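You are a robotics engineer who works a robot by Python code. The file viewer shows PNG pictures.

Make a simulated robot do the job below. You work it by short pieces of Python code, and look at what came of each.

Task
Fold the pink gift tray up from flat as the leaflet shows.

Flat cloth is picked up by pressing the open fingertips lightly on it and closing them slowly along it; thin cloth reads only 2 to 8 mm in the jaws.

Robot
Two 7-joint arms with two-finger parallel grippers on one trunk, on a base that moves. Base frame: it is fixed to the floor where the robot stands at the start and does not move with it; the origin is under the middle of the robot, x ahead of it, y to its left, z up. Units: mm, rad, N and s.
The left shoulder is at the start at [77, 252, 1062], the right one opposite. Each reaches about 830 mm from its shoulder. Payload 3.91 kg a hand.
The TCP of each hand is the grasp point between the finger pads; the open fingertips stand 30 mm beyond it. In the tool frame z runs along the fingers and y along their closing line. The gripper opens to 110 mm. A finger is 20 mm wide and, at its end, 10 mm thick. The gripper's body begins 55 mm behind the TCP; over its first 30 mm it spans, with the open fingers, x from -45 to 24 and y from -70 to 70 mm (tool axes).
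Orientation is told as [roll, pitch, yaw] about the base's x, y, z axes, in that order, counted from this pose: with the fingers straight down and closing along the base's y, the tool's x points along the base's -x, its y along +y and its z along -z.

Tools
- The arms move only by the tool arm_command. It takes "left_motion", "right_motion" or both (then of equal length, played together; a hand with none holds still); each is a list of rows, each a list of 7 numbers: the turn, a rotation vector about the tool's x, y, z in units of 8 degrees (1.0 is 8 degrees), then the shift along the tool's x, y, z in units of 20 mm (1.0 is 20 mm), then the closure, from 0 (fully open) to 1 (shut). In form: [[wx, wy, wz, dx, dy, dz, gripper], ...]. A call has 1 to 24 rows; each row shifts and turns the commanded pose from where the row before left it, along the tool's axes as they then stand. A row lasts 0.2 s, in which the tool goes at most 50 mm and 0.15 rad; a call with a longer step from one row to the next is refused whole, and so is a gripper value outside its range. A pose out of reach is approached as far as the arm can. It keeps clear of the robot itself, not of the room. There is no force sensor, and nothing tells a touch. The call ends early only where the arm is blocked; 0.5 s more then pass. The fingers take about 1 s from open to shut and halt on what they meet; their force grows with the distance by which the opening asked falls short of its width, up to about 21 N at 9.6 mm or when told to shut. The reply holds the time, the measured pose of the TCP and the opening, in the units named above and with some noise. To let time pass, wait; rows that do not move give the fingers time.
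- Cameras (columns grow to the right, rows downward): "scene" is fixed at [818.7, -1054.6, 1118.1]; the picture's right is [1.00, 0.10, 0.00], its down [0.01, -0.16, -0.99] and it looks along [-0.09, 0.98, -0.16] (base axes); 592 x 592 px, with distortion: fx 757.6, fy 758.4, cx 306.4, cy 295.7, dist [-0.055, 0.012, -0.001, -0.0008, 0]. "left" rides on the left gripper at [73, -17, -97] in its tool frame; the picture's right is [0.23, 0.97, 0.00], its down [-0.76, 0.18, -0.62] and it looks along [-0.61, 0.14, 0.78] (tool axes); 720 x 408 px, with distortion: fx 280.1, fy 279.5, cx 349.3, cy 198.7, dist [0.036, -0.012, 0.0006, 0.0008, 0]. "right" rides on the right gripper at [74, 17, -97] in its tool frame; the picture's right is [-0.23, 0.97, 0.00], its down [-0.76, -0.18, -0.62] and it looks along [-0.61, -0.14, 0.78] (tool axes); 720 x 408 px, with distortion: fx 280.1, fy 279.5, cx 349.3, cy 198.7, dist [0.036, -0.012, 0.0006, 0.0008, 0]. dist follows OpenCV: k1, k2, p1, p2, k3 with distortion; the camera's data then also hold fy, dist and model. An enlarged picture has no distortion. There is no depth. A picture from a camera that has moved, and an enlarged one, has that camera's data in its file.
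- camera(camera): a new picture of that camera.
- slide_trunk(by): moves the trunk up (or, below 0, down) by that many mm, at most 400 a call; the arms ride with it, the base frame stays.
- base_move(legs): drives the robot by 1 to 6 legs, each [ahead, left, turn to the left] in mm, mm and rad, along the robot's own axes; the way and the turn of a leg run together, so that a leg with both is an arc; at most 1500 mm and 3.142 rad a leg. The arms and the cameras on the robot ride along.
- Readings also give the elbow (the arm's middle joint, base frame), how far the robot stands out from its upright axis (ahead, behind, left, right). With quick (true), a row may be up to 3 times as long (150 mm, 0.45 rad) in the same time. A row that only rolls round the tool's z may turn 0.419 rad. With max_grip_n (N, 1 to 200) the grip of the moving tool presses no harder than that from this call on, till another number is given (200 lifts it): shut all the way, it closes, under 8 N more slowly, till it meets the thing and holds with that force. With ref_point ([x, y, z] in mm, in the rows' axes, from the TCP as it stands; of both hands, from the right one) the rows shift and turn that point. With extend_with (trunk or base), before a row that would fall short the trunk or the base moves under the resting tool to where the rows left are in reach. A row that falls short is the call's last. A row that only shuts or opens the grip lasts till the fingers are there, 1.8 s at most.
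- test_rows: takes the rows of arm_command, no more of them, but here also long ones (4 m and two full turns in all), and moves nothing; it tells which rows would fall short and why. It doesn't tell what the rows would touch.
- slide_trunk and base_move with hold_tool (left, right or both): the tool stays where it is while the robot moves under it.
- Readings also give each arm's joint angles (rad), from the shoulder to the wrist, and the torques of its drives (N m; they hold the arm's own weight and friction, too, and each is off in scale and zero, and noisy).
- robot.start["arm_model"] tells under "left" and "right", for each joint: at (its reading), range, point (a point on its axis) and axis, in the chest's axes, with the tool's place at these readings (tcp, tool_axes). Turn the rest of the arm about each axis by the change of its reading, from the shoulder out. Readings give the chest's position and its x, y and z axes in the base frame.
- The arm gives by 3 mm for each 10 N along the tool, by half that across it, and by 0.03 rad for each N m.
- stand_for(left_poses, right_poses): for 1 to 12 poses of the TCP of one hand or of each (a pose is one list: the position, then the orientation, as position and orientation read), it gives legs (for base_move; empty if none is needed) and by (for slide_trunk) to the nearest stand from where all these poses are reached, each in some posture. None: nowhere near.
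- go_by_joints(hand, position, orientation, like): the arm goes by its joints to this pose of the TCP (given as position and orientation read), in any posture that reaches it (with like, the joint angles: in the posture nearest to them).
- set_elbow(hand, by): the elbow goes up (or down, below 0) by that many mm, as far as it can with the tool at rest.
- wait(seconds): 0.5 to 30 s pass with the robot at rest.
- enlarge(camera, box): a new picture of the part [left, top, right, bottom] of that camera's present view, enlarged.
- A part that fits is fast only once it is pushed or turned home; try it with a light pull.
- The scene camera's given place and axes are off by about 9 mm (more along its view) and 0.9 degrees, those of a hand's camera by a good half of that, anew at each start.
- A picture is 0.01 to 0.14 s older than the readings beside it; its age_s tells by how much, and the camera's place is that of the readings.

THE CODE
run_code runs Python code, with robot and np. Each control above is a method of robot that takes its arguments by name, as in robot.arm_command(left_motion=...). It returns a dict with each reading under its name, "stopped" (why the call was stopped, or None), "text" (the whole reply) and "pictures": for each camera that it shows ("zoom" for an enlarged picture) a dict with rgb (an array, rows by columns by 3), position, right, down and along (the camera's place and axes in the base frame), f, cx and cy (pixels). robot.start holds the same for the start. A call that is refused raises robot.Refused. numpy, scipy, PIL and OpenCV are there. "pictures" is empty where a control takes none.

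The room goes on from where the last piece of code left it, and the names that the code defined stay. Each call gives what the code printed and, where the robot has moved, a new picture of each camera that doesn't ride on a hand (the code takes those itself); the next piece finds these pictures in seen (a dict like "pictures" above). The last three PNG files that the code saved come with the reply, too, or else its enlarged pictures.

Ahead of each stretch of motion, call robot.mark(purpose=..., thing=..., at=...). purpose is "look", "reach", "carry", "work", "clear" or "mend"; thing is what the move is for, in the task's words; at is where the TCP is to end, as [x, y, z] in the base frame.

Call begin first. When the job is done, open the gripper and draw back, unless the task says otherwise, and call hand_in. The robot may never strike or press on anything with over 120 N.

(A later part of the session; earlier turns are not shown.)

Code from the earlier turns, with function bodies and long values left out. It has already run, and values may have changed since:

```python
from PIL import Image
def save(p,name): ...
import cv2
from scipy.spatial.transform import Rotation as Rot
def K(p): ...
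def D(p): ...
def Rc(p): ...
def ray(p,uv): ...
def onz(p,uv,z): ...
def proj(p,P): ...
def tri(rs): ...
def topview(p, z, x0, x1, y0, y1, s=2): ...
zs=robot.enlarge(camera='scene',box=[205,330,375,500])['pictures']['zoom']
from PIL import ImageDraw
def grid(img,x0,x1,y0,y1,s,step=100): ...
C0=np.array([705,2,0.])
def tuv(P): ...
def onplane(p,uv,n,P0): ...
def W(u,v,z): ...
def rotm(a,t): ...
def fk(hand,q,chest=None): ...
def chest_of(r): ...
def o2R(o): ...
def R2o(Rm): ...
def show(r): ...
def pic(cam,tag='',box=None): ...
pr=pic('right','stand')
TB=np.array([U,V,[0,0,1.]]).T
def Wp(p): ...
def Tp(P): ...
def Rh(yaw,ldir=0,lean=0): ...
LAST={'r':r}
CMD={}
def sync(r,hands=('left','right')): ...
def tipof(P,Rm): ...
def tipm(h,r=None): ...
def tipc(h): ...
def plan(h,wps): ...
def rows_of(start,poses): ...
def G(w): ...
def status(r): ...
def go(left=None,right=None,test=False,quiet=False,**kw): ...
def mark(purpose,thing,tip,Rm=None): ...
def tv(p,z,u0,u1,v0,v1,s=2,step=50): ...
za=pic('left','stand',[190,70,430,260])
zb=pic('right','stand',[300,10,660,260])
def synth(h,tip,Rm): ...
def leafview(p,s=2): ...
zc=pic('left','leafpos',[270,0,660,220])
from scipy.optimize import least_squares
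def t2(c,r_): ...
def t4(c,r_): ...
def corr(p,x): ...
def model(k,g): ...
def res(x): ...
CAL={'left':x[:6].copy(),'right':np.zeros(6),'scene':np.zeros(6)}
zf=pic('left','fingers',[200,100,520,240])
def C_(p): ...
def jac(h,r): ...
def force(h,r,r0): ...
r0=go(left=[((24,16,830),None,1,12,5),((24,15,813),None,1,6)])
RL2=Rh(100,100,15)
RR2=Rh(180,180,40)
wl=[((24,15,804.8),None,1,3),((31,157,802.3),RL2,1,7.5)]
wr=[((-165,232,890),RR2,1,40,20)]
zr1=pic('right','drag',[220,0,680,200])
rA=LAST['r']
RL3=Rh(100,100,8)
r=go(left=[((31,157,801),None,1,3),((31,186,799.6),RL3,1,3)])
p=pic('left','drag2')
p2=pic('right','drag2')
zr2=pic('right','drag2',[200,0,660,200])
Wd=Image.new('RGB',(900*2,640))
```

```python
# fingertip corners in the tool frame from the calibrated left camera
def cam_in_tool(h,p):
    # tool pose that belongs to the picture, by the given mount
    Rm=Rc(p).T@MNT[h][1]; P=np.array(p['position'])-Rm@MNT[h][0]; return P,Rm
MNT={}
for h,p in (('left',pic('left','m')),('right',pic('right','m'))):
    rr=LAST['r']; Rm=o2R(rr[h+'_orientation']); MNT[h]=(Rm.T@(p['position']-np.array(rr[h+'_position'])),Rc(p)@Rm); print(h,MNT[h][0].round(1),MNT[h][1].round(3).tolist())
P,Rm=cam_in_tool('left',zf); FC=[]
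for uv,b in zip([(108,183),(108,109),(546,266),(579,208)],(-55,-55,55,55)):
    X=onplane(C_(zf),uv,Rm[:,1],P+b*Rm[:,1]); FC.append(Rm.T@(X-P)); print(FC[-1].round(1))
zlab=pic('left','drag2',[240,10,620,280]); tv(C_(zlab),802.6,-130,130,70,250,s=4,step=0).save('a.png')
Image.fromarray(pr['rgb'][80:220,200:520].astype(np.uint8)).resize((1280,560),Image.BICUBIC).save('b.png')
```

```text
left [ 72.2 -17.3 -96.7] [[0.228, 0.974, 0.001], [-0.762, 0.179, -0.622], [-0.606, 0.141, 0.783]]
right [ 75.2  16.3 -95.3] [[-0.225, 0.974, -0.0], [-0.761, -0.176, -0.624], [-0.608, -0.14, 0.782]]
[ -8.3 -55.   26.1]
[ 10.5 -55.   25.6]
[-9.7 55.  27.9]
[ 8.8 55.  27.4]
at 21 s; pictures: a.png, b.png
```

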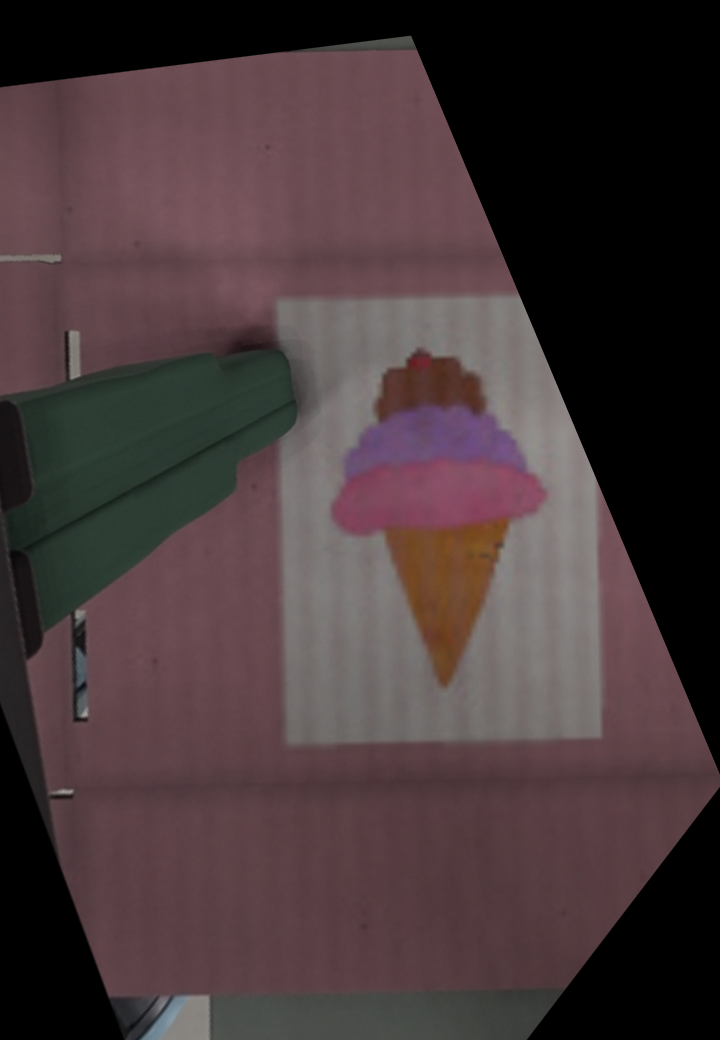

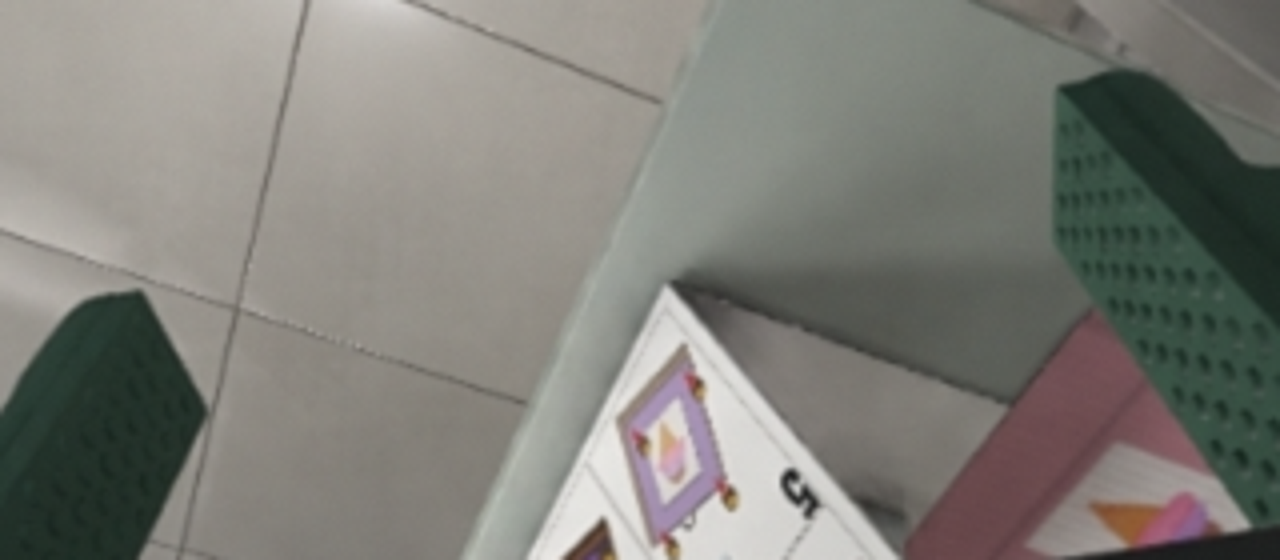

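```python
BP=[0.4,140.1,1.2]; ZT=802.6
def Bp(a,b,z=0,bp=None):
    bp=bp or BP; t=np.radians(bp[2]); return np.array([bp[0]+a*np.cos(t)-b*np.sin(t),bp[1]+a*np.sin(t)+b*np.cos(t),ZT+z])
MNT={'left':(np.array([73,-17,-97.]),MNT['left'][1]),'right':(np.array([74,17,-97.]),MNT['right'][1])}
fr=[((216,16),(-21.1,90.9)),((225,68),(-48.7,90.9)),((329,50),(-55.7,39.5)),((229,102),(-66.6,94.5)),((37,147),(-60.6,201.9)),((128,194),(-99.5,154.7)),((248,196),(-117.7,93.5)),((651,95),(-117.7,-93.5))]
ff=[((251.1,182.6),(-9.2,-55,27)),((234.8,152.1),(9.2,-55,27)),((463.1,139.1),(-9.2,55,27)),((464.3,101.6),(9.2,55,27))]
Pf,Rf=cam_in_tool('right',pr)
def res(x):
    out=[]
    for uv,ab in fr: out+=list((proj(corr(zr2,x),Wp(Bp(*ab)))[0]-uv)/2)
    for uv,c in ff: out+=list((proj(corr(pr,x),Pf+Rf@np.array(c))[0]-uv)/2)
    return np.r_[out,x[:3]/4,x[3:]/0.007]
sol=least_squares(res,np.zeros(6),x_scale=[1,1,1,.002,.002,.002]); print(sol.x[:3].round(1),np.degrees(sol.x[3:]).round(2),sol.fun.round(1)); CAL['right']=sol.x
print('edge',[Tp(onz(C_(zr2),uv,800)).round(1).tolist() for uv in [(311,185),(316,185),(345,370)]],'plate',Tp(onz(C_(zr2),(672,111),803)).round(1))
# path of the finger's upper tip corner round the crease
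def hook(theta,rad,lean,b,side=-1):
    t=np.radians(theta); l=np.radians(lean)
    qa=side*(66+rad*np.cos(t))+side*2.6*np.sin(t); qz=rad*np.sin(t)-2.6*np.cos(t)   # outer face of the wall
    # tip centre = corner - 10*x_tool ; x_tool=(-side*cos l, sin l)
    return Bp(qa+side*10*np.cos(l),b,qz-10*np.sin(l))
b0=216-140.1+1.5
wps=[(hook(-8,62,40,b0)+[0,0,35],None,1,25),(hook(-14,58,40,b0),None,1,15),(hook(-28,46,40,b0),None,1,10)]
for t_,l in ((-10,40),(10,40),(30,42),(50,45),(70,48),(90,50),(105,50),(120,50)): wps.append((hook(t_,39,l,b0),Rh(180,180,l),1,6))
for w in wps: print(w[0].round(1))
go(right=wps,test=True)
```

```text
[1.8 8.4 5.9] [-0.32  0.43 -0.06] [-0.2  0.2  0.5 -0.5 -0.5  0.4 -1.5 -0.  -0.6 -0.9  0.4 -0.9 -0.3  0.5
  0.3  0.1  0.9 -0.   1.   0.6  0.1  0.4 -0.1  0.6  0.4  2.1  1.5 -0.8
  1.1 -0.2]
edge [[-119.7, 198.6, 800.0], [-120.2, 196.2, 800.0], [-214.3, 199.1, 800.0]] plate [-124.6   38.   803. ]
[-135.9  214.7  820. ]
[-130.5  214.8  779.6]
[-114.3  215.1  772.3]
[-112.8  215.1  786.8]
[-113.7  215.1  800.4]
[-109.7  215.2  813.2]
[-101.3  215.4  823.7]
[-89.7 215.6 830.9]
[-76.2 215.9 833.9]
[-66.1 216.1 833.3]
[-56.4 216.3 830. ]
31 rows: every row is in reach
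at 21 s; pictures: scene
```

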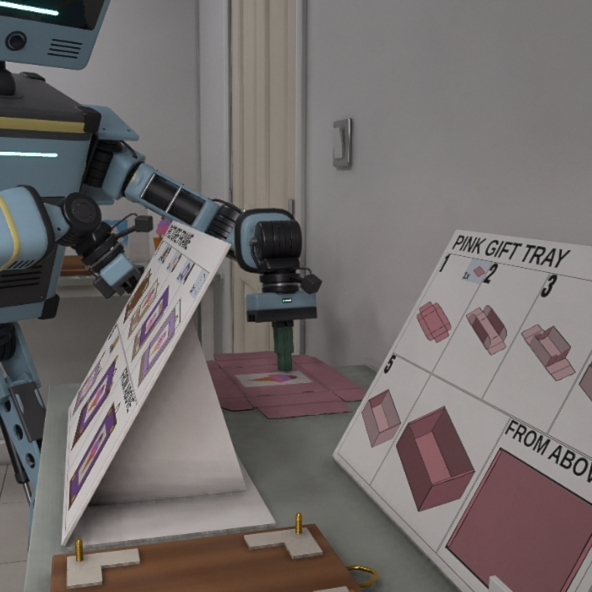

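```python
b0=220.5-140.1+2
mark('reach','side wall of the pink gift tray',hook(-28,46,40,b0),RR2)
r=go(right=[(hook(-8,64,40,b0)+[0,0,30],None,1,25),(hook(-14,59,40,b0),None,1,15),(hook(-28,46,40,b0),None,1,8)])
save(pic('right','hook'),'r.png')
```

```text
left tip [ 31.9 185.2 803.3] m-c [ 0.9 -0.8  3.7] rot [-0.1  0.1  0.2] w 0.1 elbow [  10.  525. 1011.] q [ 1.41  0.5  -1.02  1.3  -2.14  1.51  0.18]
right tip [-115.7  220.3  772.2] m-c [-1.3  0.2 -0.1] rot [-0.1 -0.2  0.1] w 0.0 elbow [-543.  112.  985.] q [ 1.41  0.22 -1.55  1.6  -2.51  0.87  0.6 ]
at 24 s; pictures: scene, r.png
```

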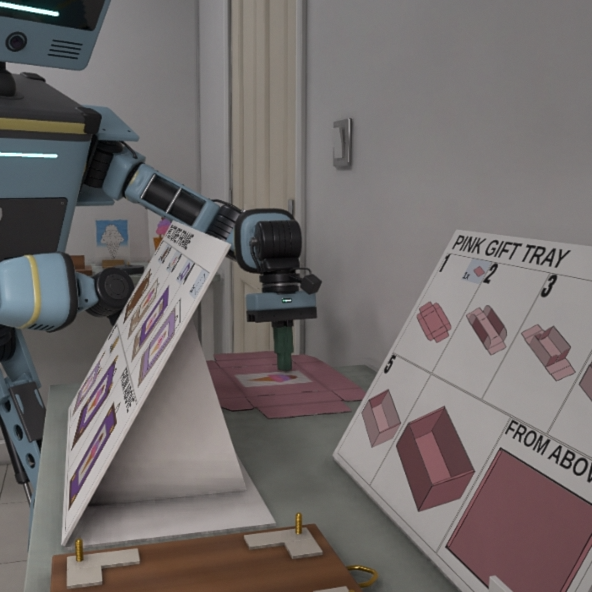

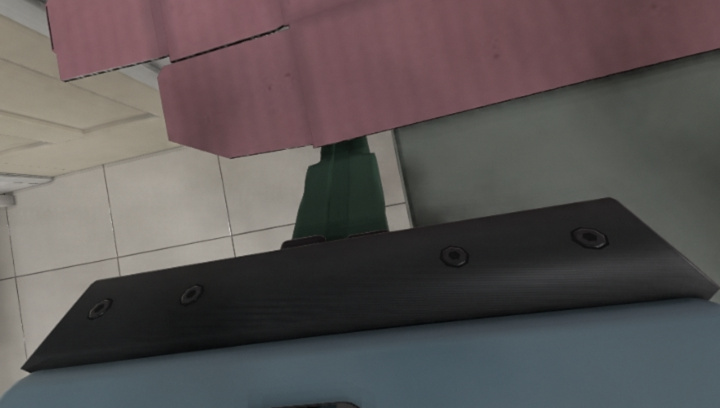

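```python
wps=[(hook(t_,39,l,b0),Rh(180,180,l),1,6) for t_,l in ((-10,40),(10,40),(30,42),(50,45),(70,48),(90,50),(102,50),(113,50))]
mark('work','side wall of the pink gift tray',wps[-1][0],wps[-1][1])
r=go(right=wps)
def views(tag,sb=[190,300,370,450]):
    global PL,PR,PS
    PL=pic('left',tag); PR=pic('right',tag); PS=pic('scene',tag,sb)
    Wd=Image.new('RGB',(720+592,816)); Wd.paste(Image.fromarray(PL['rgb'].astype(np.uint8)),(0,0)); Wd.paste(Image.fromarray(PR['rgb'].astype(np.uint8)),(0,408)); Wd.paste(Image.fromarray(PS['rgb'].astype(np.uint8)),(720,0)); Wd.save('v.png')
views('wall1')
```

```text
left tip [ 34.  185.7 803.2] m-c [ 3.  -0.3  3.6] rot [-0.  -0.   0.2] w 0.1 elbow [  10.  525. 1011.] q [ 1.41  0.5  -1.02  1.3  -2.14  1.51  0.18]
right tip [-63.1 220.9 832.7] m-c [-2.2 -0.3  0.8] rot [ 0.  -0.2 -0. ] w 0.0 elbow [-518.  115.  995.] q [ 1.45  0.16 -1.49  1.56 -2.57  0.79  0.64]
at 28 s; pictures: scene, v.png
```

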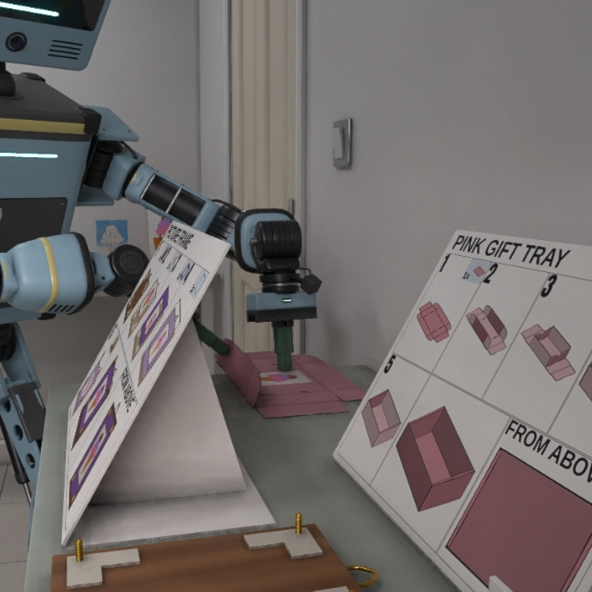

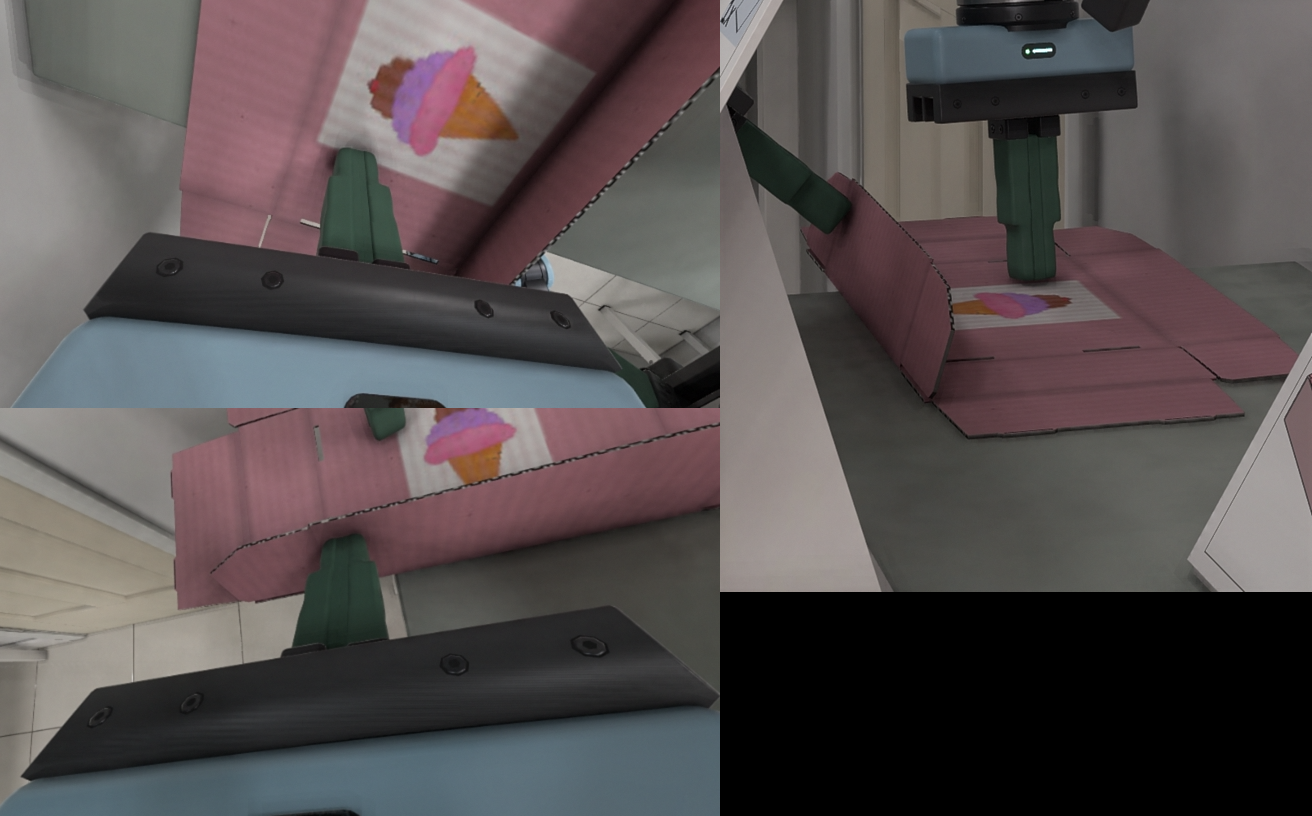

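```python
def tvb(p,bp,a0,a1,b0,b1,s=5,z=0,step=10):
    As=a1-(np.arange(int((a1-a0)*s))+.5)/s; Bs=b1-(np.arange(int((b1-b0)*s))+.5)/s
    A,B=np.meshgrid(As,Bs,indexing='ij'); t=np.radians(bp[2])
    P=np.stack([bp[0]+A*np.cos(t)-B*np.sin(t),bp[1]+A*np.sin(t)+B*np.cos(t),np.full_like(A,ZT+z)],-1).reshape(-1,3)@TB.T+C0
    uv=proj(p,P).reshape(A.shape+(2,)).astype(np.float32)
    img=cv2.remap(p['rgb'].astype(np.uint8),uv[...,0],uv[...,1],cv2.INTER_CUBIC)
    img=np.clip(img*1.6,0,255).astype(np.uint8)
    im=Image.fromarray(img); d=ImageDraw.Draw(im)
    for a in range(int(np.ceil(a0/step))*step,int(a1)+1,step): d.line([(0,(a1-a)*s),(8,(a1-a)*s)],fill=(255,255,0)); d.text((10,(a1-a)*s-5),str(a),fill=(255,255,0))
    for b in range(int(np.ceil(b0/step))*step,int(b1)+1,step): d.line([((b1-b)*s,0),((b1-b)*s,8)],fill=(0,255,255)); d.text(((b1-b)*s-8,10),str(b),fill=(0,255,255))
    return im
# blank pose as the leafpos picture saw it
tvb(C_(zc),[-5.6,2.0,-0.25],10,125,30,210,s=6).save('a.png')
zq=pic('right','wall1',[160,0,420,210]); save(zq,'b.png')
zq2=pic('scene','wall1',[210,330,300,420]); save(zq2,'c.png')
```

```text
at 28 s; pictures: a.png, b.png, c.png
```

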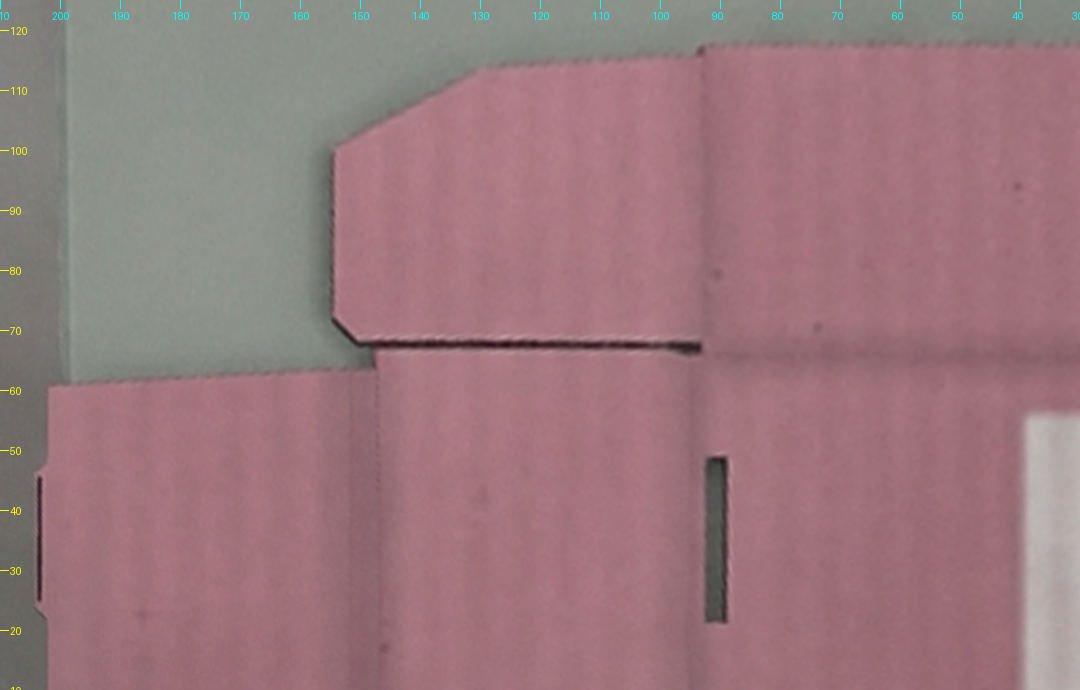

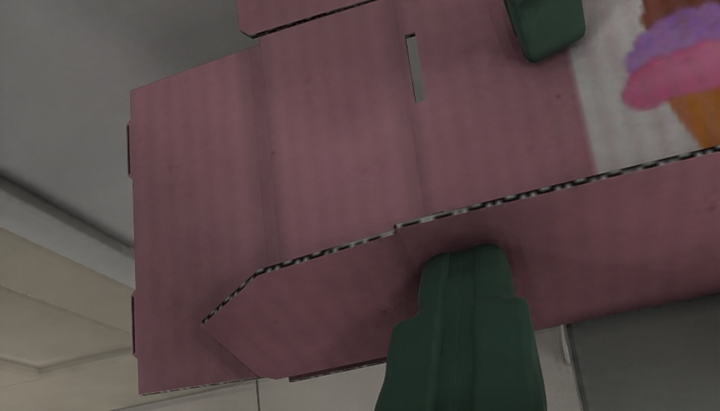

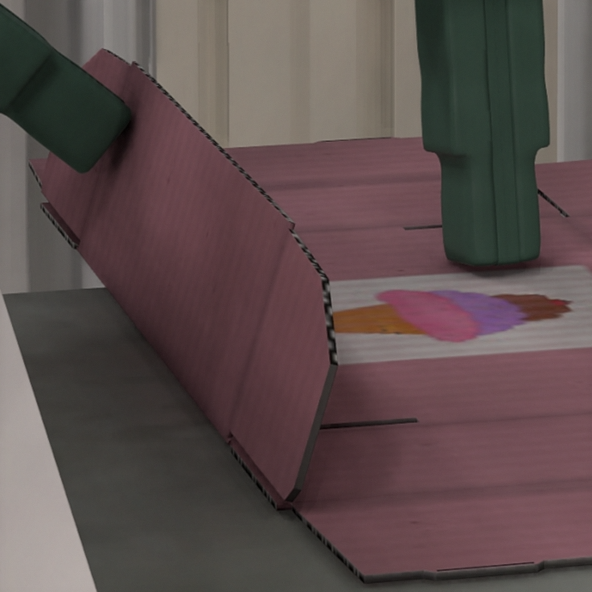

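```python
bp0=[-5.6,2.0,-0.25]
fs=[((239,326),(-48.7,-90.9)),((309,321),(-21.1,-90.9)),((414,312),(21.1,-90.9)),((482,307),(48.7,-90.9)),((143,202),(-48.7,90.9)),((203,199),(-21.1,90.9)),((295,192),(21.1,90.9)),((354,189),(48.7,90.9)),((281,429),(-60.6,-201.9)),((75,146),(-60.6,201.9)),((317,130),(60.6,201.9)),((192,288),(-55.7,-39.5)),((401,217),(55.7,39.5)),((152,235),(-55.7,39.5)),((456,267),(55.7,-39.5))]
def res(x): return np.r_[np.concatenate([(proj(corr(zs,x),Wp(Bp(*ab,bp=bp0)))[0]-uv)/1.5 for uv,ab in fs]),x[:3]/8,x[3:]/0.015]
sol=least_squares(res,np.zeros(6),x_scale=[1,1,1,.002,.002,.002]); CAL['scene']=sol.x; print(sol.x.round(3),np.abs(sol.fun).max())
ST=dict(u=0.4,v=140.1,ang=1.2,wm=110,wp=0,emm=0,emp=0,epm=0,epp=0,om=0,op=0,rm=0,rp=0,fm=0,fp=0)
SN={-1:'m',1:'p'}
def tray(S_):
    """mid-plane polygons in table coords. w<s>: side wall at a=s; e<s><e>: ear; o,r,f <e>: outer wall, rim, flap at b=e"""
    out={}
    out['floor']=[(-65.7,-95,0),(65.7,-95,0),(65.7,95,0),(-65.7,95,0)]
    out['label']=[(-55.7,-39.5,1),(55.7,-39.5,1),(55.7,39.5,1),(-55.7,39.5,1)]
    for s in (-1,1):
        t=np.radians(S_['w'+SN[s]]); rr=np.array([s*np.cos(t),0,np.sin(t)]); nn=np.array([-s*np.sin(t),0,np.cos(t)]); o=np.array([s*65.7,0,0]); bb=np.array([0,1.,0])
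        out['w'+SN[s]]=[o-93*bb,o+93*bb,o+93*bb+52*rr,o-93*bb+52*rr]
        for e in (-1,1):
            f=np.radians(S_['e'+SN[s]+SN[e]]); ll=e*bb*np.cos(f)+nn*np.sin(f)
            out['e'+SN[s]+SN[e]]=[o+e*93*bb+rr*r_+ll*l for r_,l in ((2.5,0),(2.5,57.5),(6.5,61.5),(35,61.5),(48.3,37),(50.3,0))]
            out['slot'+SN[s]+SN[e]]=[(s*a,e*b,1) for a,b in ((21.1,89.1),(48.7,89.1),(48.7,92.7),(21.1,92.7))]
    for e in (-1,1):
        o=np.array([0,e*95.,0]); t=0; aa=np.array([1.,0,0])
        for k,ln,w0,w1 in (('o',52.3,66.7,66.7),('r',4.2,63.7,63.7),('f',50.5,63.7,60.8)):
            t+=np.radians(S_[k+SN[e]]); o1=o+ln*np.array([0,e*np.cos(t),np.sin(t)])
            out[k+SN[e]]=[o-w0*aa,o+w0*aa,o1+w1*aa,o1-w1*aa]; o=o1
    M=Rot.from_euler('z',S_['ang'],degrees=True).as_matrix()
    return {k:np.array(v,float)@M.T+[S_['u'],S_['v'],ZT-1+S_.get('dz',0)] for k,v in out.items()}
COL={'w':(0,255,0),'e':(0,255,255),'o':(255,255,0),'r':(255,255,0),'f':(255,128,0),'s':(255,255,255),'l':(80,80,255)}
def overlay(p,S_=None,k=1,gain=1.3):
    S_=S_ or ST; q=C_(p); im=Image.fromarray(np.clip(p['rgb']*gain,0,255).astype(np.uint8)); im=im.resize((int(im.size[0]*k),int(im.size[1]*k)),Image.BICUBIC); d=ImageDraw.Draw(im)
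    for n,poly in tray(S_).items():
        if n=='floor': continue
        for i in range(len(poly)):
            seg=np.linspace(poly[i],poly[(i+1)%len(poly)],16)@TB.T+C0
            Q=(seg-q['position'])@Rc(q).T; ok=(Q[:,2]>5)&(np.hypot(Q[:,0],Q[:,1])<1.8*Q[:,2])
            if ok.sum()>1: d.line([tuple(x) for x in (proj(q,seg[ok])+.5)*k],fill=COL[n[0]],width=1)
    return im
def sheet(S_=None,name='o.png'):
    Wd=Image.new('RGB',(1080+740,1224)); Wd.paste(overlay(PL,S_,1.5),(0,0)); Wd.paste(overlay(PR,S_,1.5),(0,612)); Wd.paste(overlay(PS,S_,1.25),(1080,0)); Wd.save(name)
sheet(name='o1.png')
wps=[(hook(t_,39,50,b0),None,1,6) for t_ in (95,75,60)]
mark('clear','side wall of the pink gift tray',wps[-1][0],CMD['right'][1])
r=go(right=wps); views('wall1b'); ST['wm']=90; sheet()
```

```text
[-0.984  1.381 -0.742 -0.01  -0.003  0.005] 0.9519052210403819
left tip [ 34.  185.7 803.3] m-c [ 3.  -0.3  3.7] rot [-0.   0.   0.1] w 0.1 elbow [  10.  525. 1011.] q [ 1.41  0.5  -1.02  1.3  -2.14  1.51  0.18]
right tip [-94.6 219.6 826.9] m-c [ 0.9 -1.  -0.5] rot [ 0.  -0.3 -0. ] w 0.0 elbow [-548.  105.  986.] q [ 1.41  0.25 -1.48  1.68 -2.62  0.81  0.66]
at 31 s; pictures: scene, o1.png, v.png, o.png
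```

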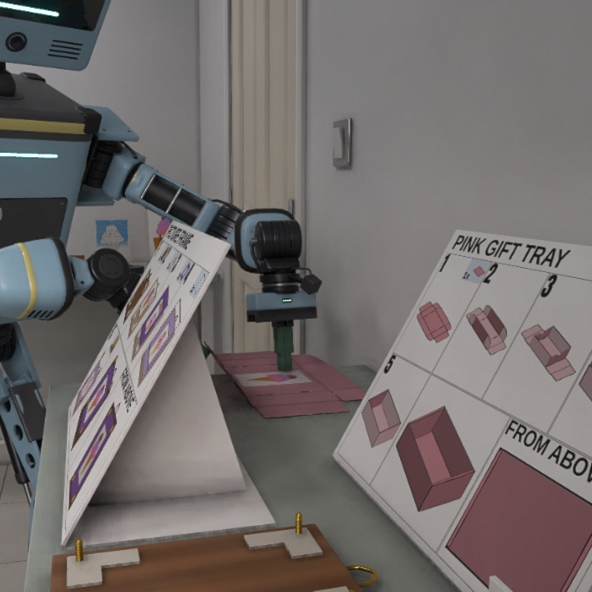

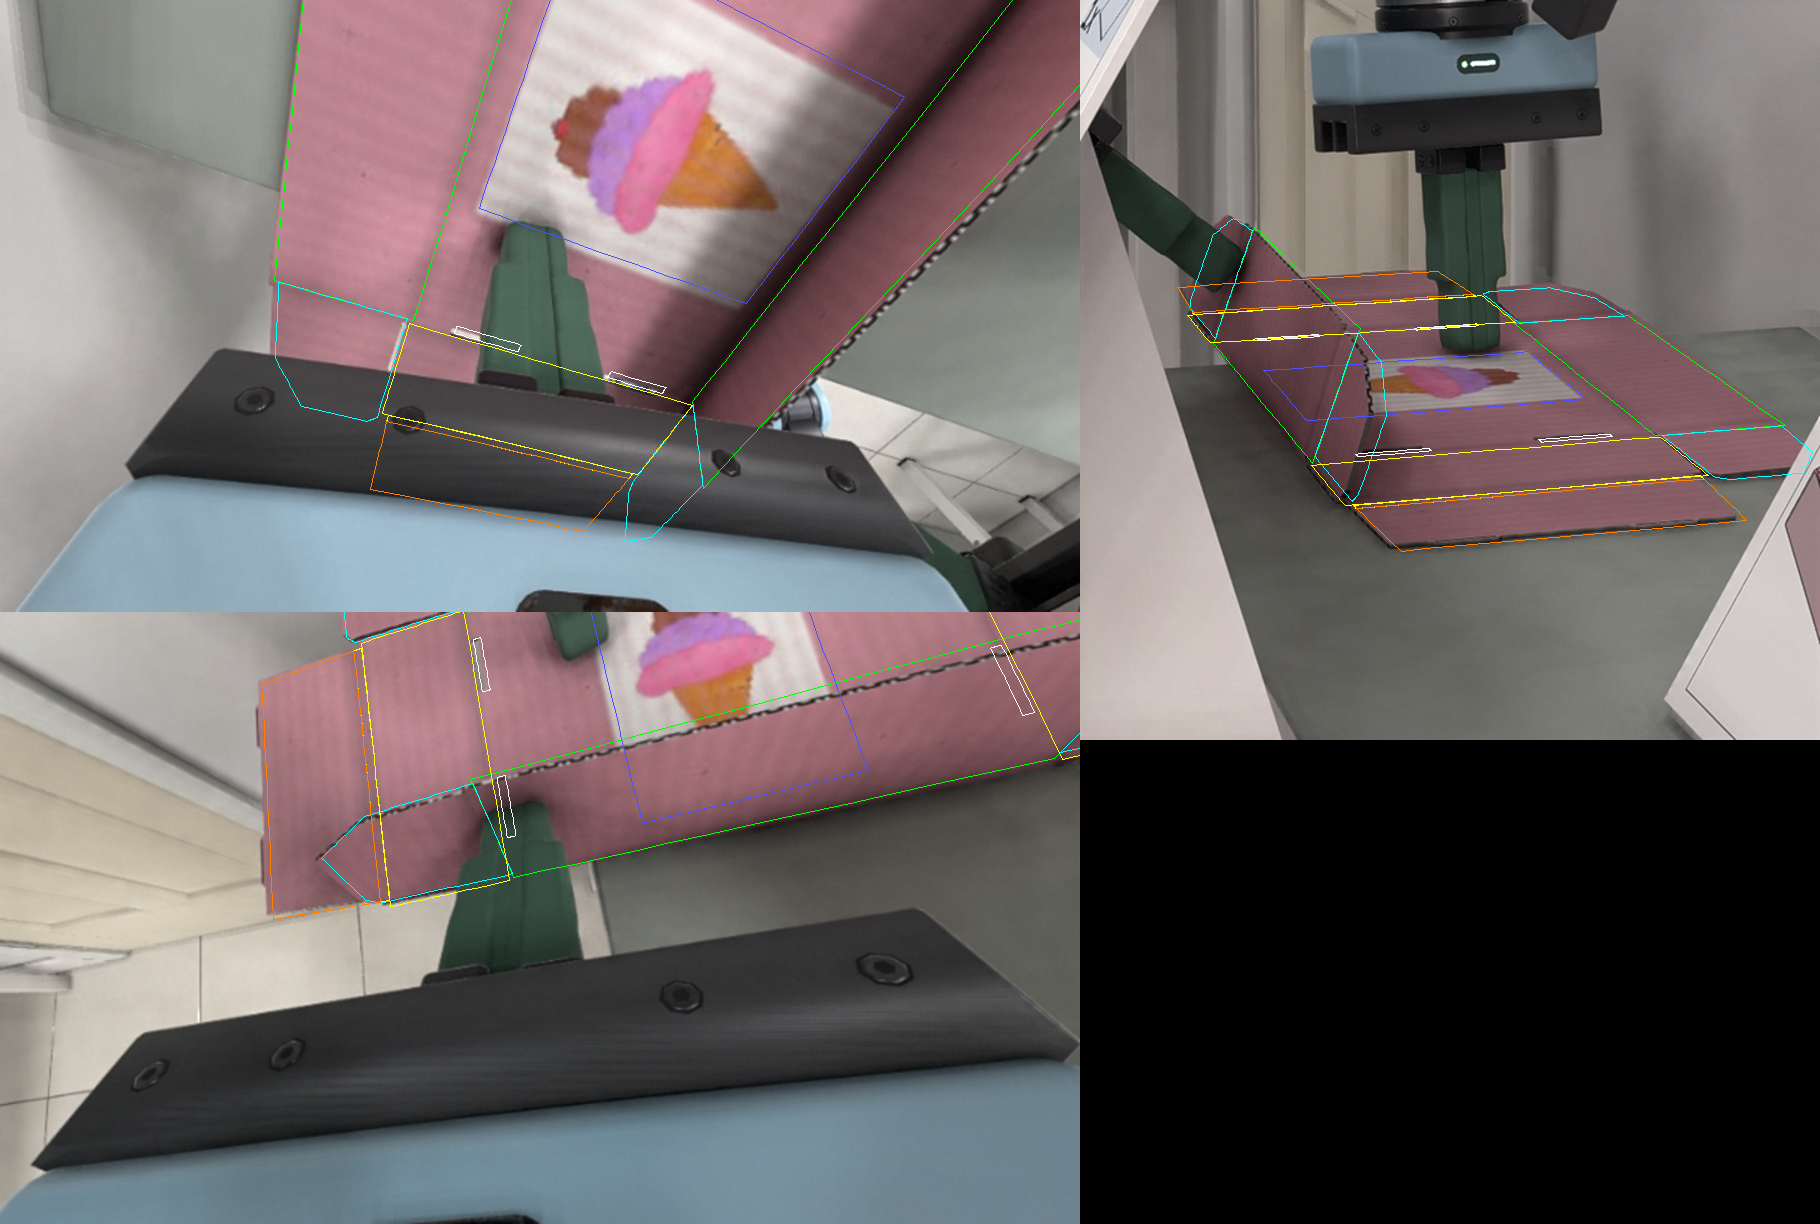

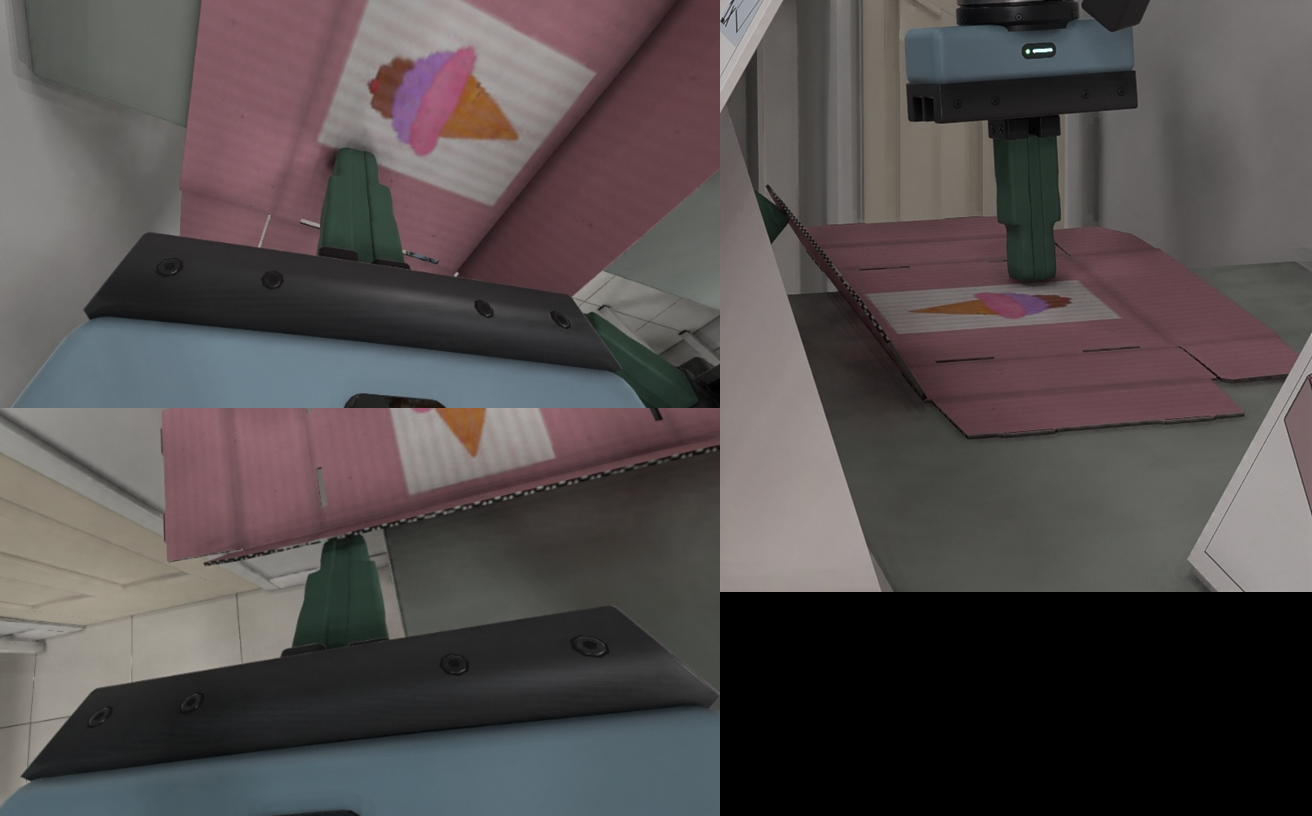

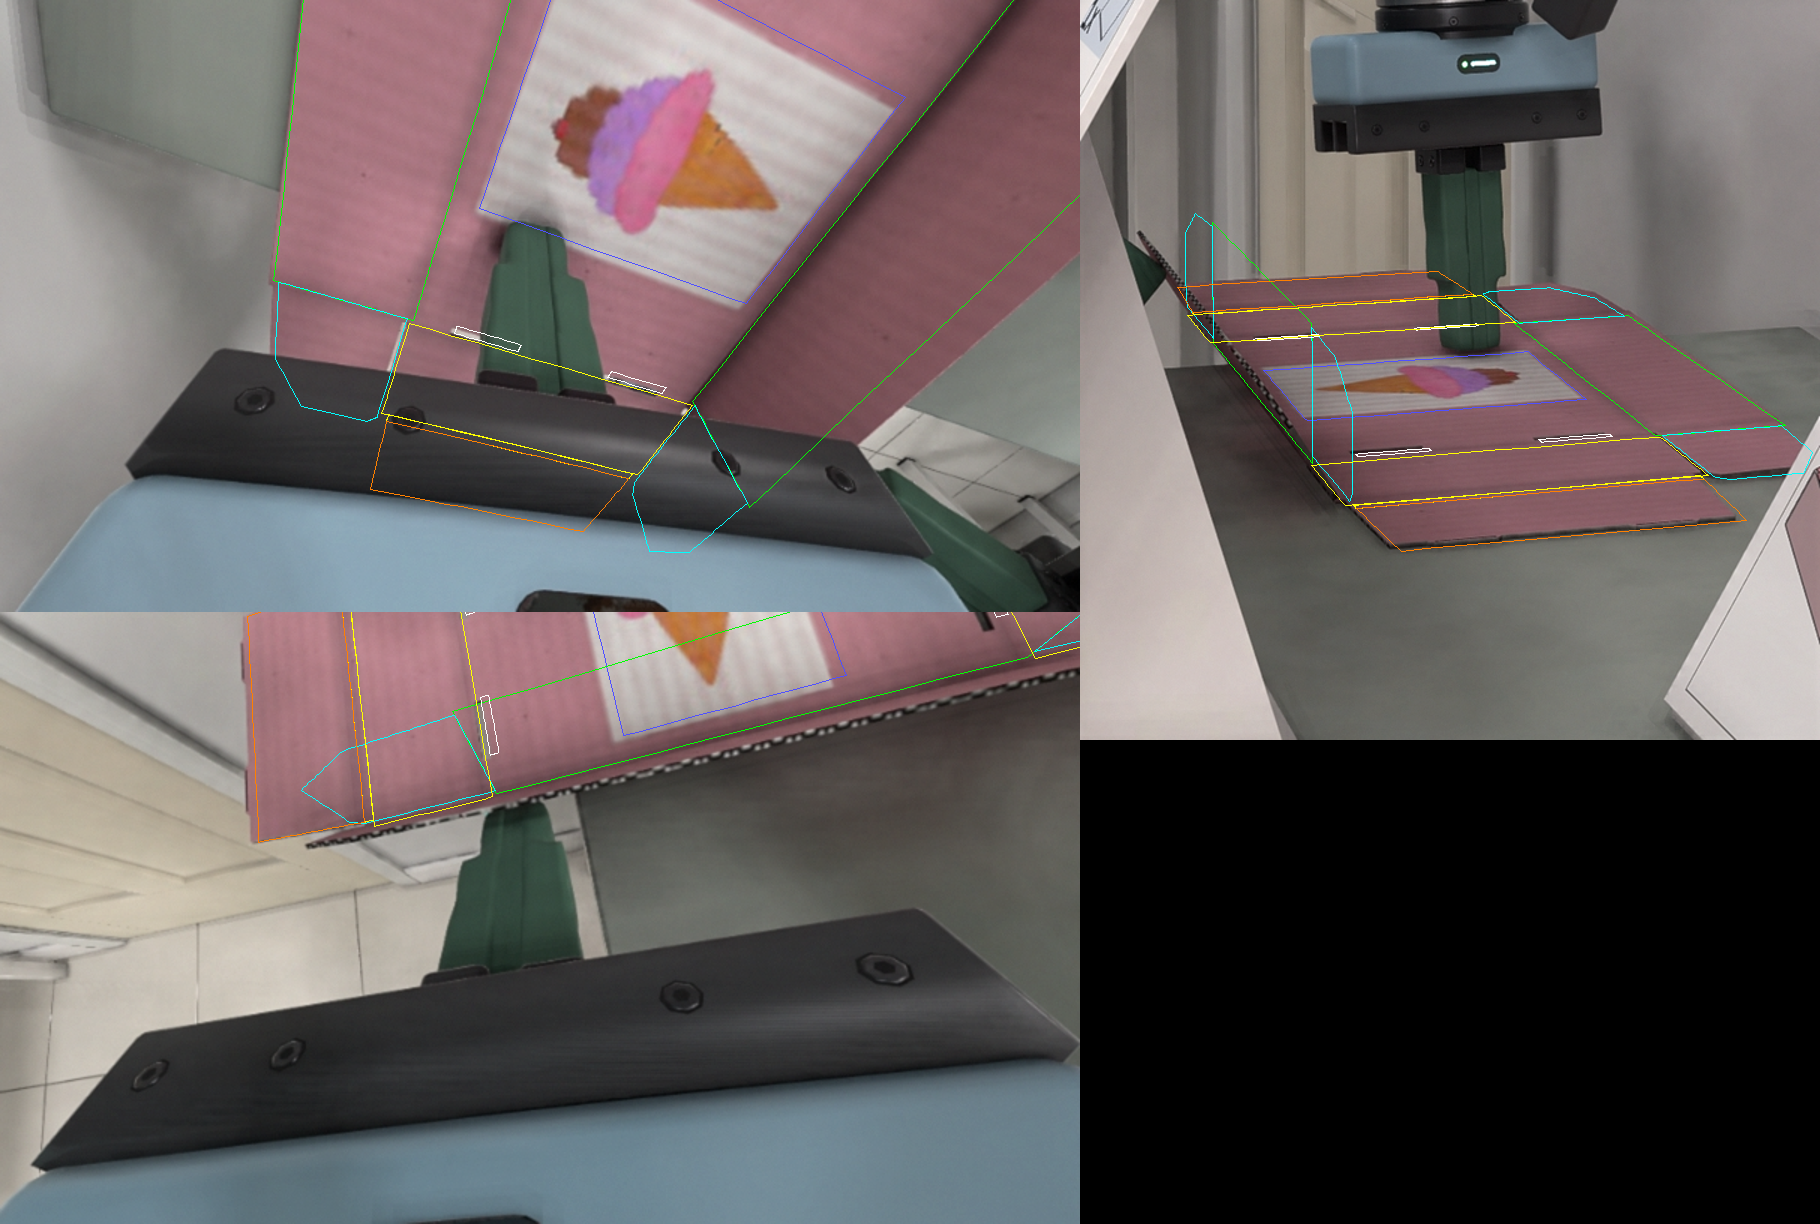

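```python
def fitang(p,uv,key,poly,idx,lo=-10,hi=200,S_=None):
    best=[]
    for a in np.arange(lo,hi,0.5):
        S2=dict(S_ or ST); S2[key]=a
        best.append((np.linalg.norm(proj(C_(p),Wp(tray(S2)[poly][idx]))[0]-uv),a))
    return min(best)
def fitedge(p,uvs,key,poly,i0,i1,lo=-10,hi=200,S_=None):
    best=[]
    for a in np.arange(lo,hi,0.5):
        S2=dict(S_ or ST); S2[key]=a; pg=tray(S2)[poly]
        seg=proj(C_(p),np.linspace(pg[i0],pg[i1],200)@TB.T+C0)
        best.append((np.mean([np.min(np.linalg.norm(seg-uv,axis=1)) for uv in uvs]),a))
    return min(best)
print(fitedge(PR,[(400,521-408),(600,474-408)],'wm','wm',2,3))
wps=[(hook(t_,39,l,b0),Rh(180,180,l),1,6) for t_,l in ((45,47),(28,44))]
r=go(right=wps); views('wall1c')
```

```text
(np.float64(2.0388308514165323), np.float64(56.0))
left tip [ 34.  185.7 803.3] m-c [ 3.  -0.3  3.7] rot [-0.   0.   0.1] w 0.1 elbow [   8.  524. 1016.] q [ 1.41  0.5  -1.02  1.3  -2.14  1.51  0.18]
right tip [-109.5  220.8  811.8] m-c [0.6 0.6 0.2] rot [-0.3  0.1 -0. ] w 0.0 elbow [-543.  101.  994.] q [ 1.44  0.25 -1.52  1.68 -2.54  0.87  0.64]
at 32 s; pictures: scene, v.png
```

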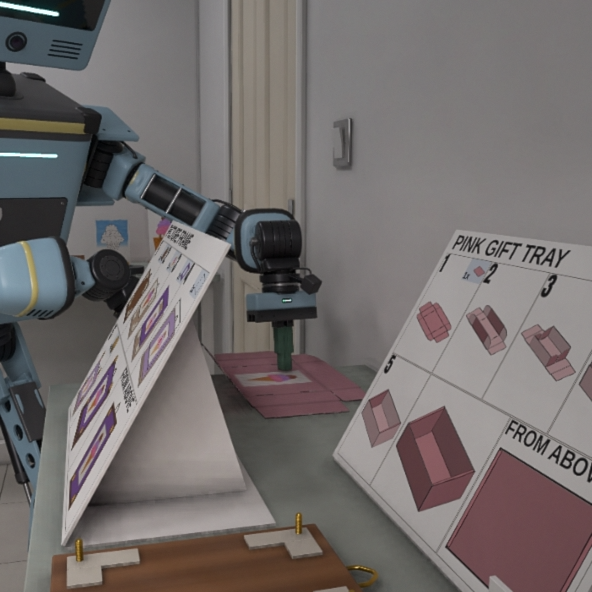

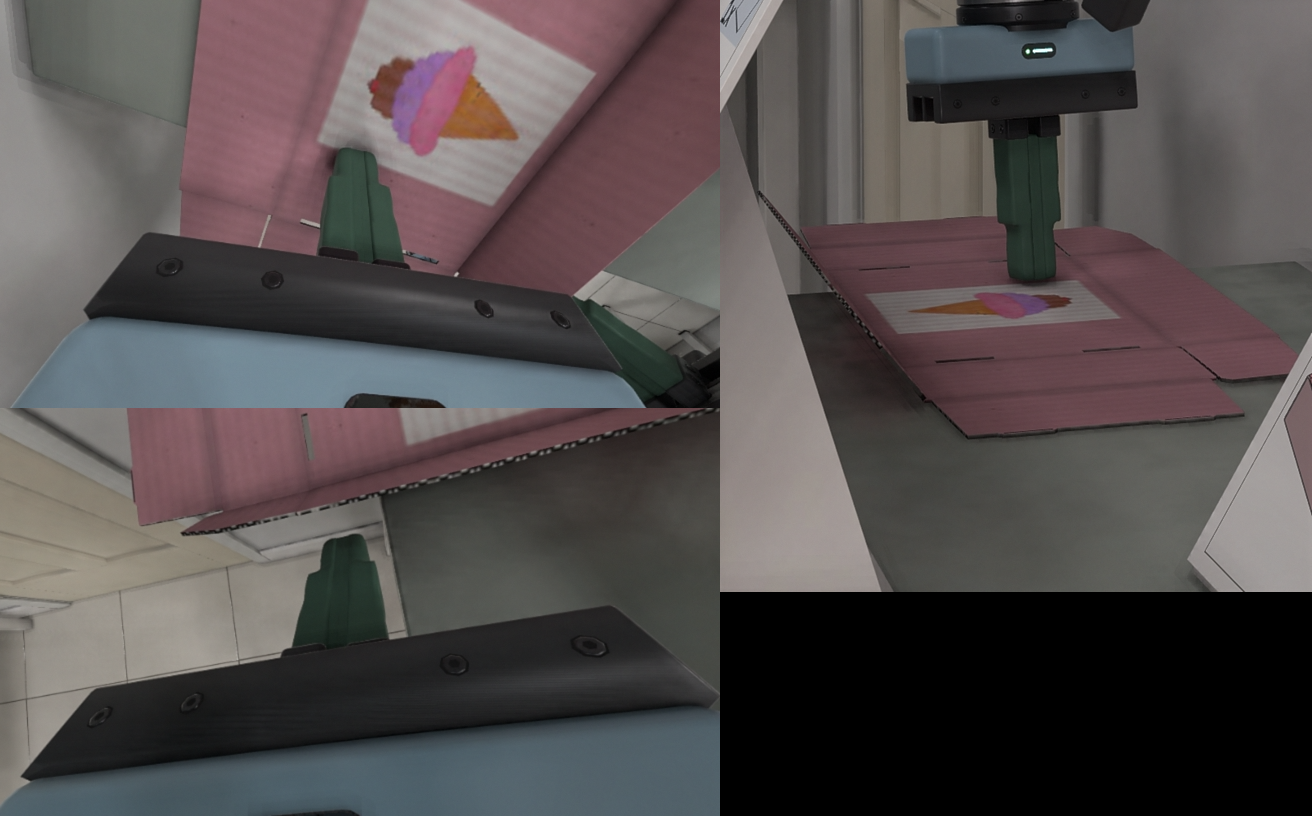

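```python
print(fitedge(PR,[(300,513-408),(600,439-408)],'wm','wm',2,3))
def push2d(theta,rad,lean):
    """tip centre (outward distance from the crease, height over the mid-plane); rad = radius of the tip's upper corner"""
    t=np.radians(theta); l=np.radians(lean)
    rr=np.array([np.cos(t),np.sin(t)]); n=np.array([-np.sin(t),np.cos(t)]); xt=np.array([-np.cos(l),np.sin(l)])
    c=rad*rr-1.0*n-10*xt
    if xt@n<0: c=c+n*20*(xt@n)
    return c
def hook(theta,rad,lean,b,side=-1,S_=None):
    S_=S_ or ST; c=push2d(theta,rad,lean)
    return Bp(side*(65.7+c[0]),b,c[1]-1,bp=[S_['u'],S_['v'],S_['ang']])
b1=72
wps=[(hook(t_,r_,l,b),Rh(180,180,l),1,8) for t_,r_,l,b in ((48,41,45,b0-4),(70,42,45,b1),(90,43,45,b1),(110,45,45,b1),(130,48,45,b1),(142,49,45,b1),(154,49,45,b1))]
print([w[0].round(1).tolist() for w in wps[-3:]])
mark('work','side wall of the pink gift tray',wps[-1][0],wps[-1][1])
r=go(right=wps); views('wall1d'); ST['wm']=150; sheet()
```

```text
(np.float64(3.522281003834775), np.float64(51.0))
[[-43.8, 211.2, 831.9], [-37.4, 211.3, 827.4], [-33.1, 211.4, 822.8]]
left tip [ 34.7 186.2 802.9] m-c [3.7 0.2 3.3] rot [0.3 0.2 0.2] w 0.1 elbow [   8.  524. 1016.] q [ 1.41  0.5  -1.02  1.29 -2.15  1.51  0.18]
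right tip [-35.9 210.3 825.8] m-c [-2.8 -1.1  3. ] rot [0. 0. 0.] w 0.0 elbow [-486.  130. 1017.] q [ 1.52  0.06 -1.52  1.37 -2.4   0.78  0.53]
at 36 s; pictures: scene, v.png, o.png
```

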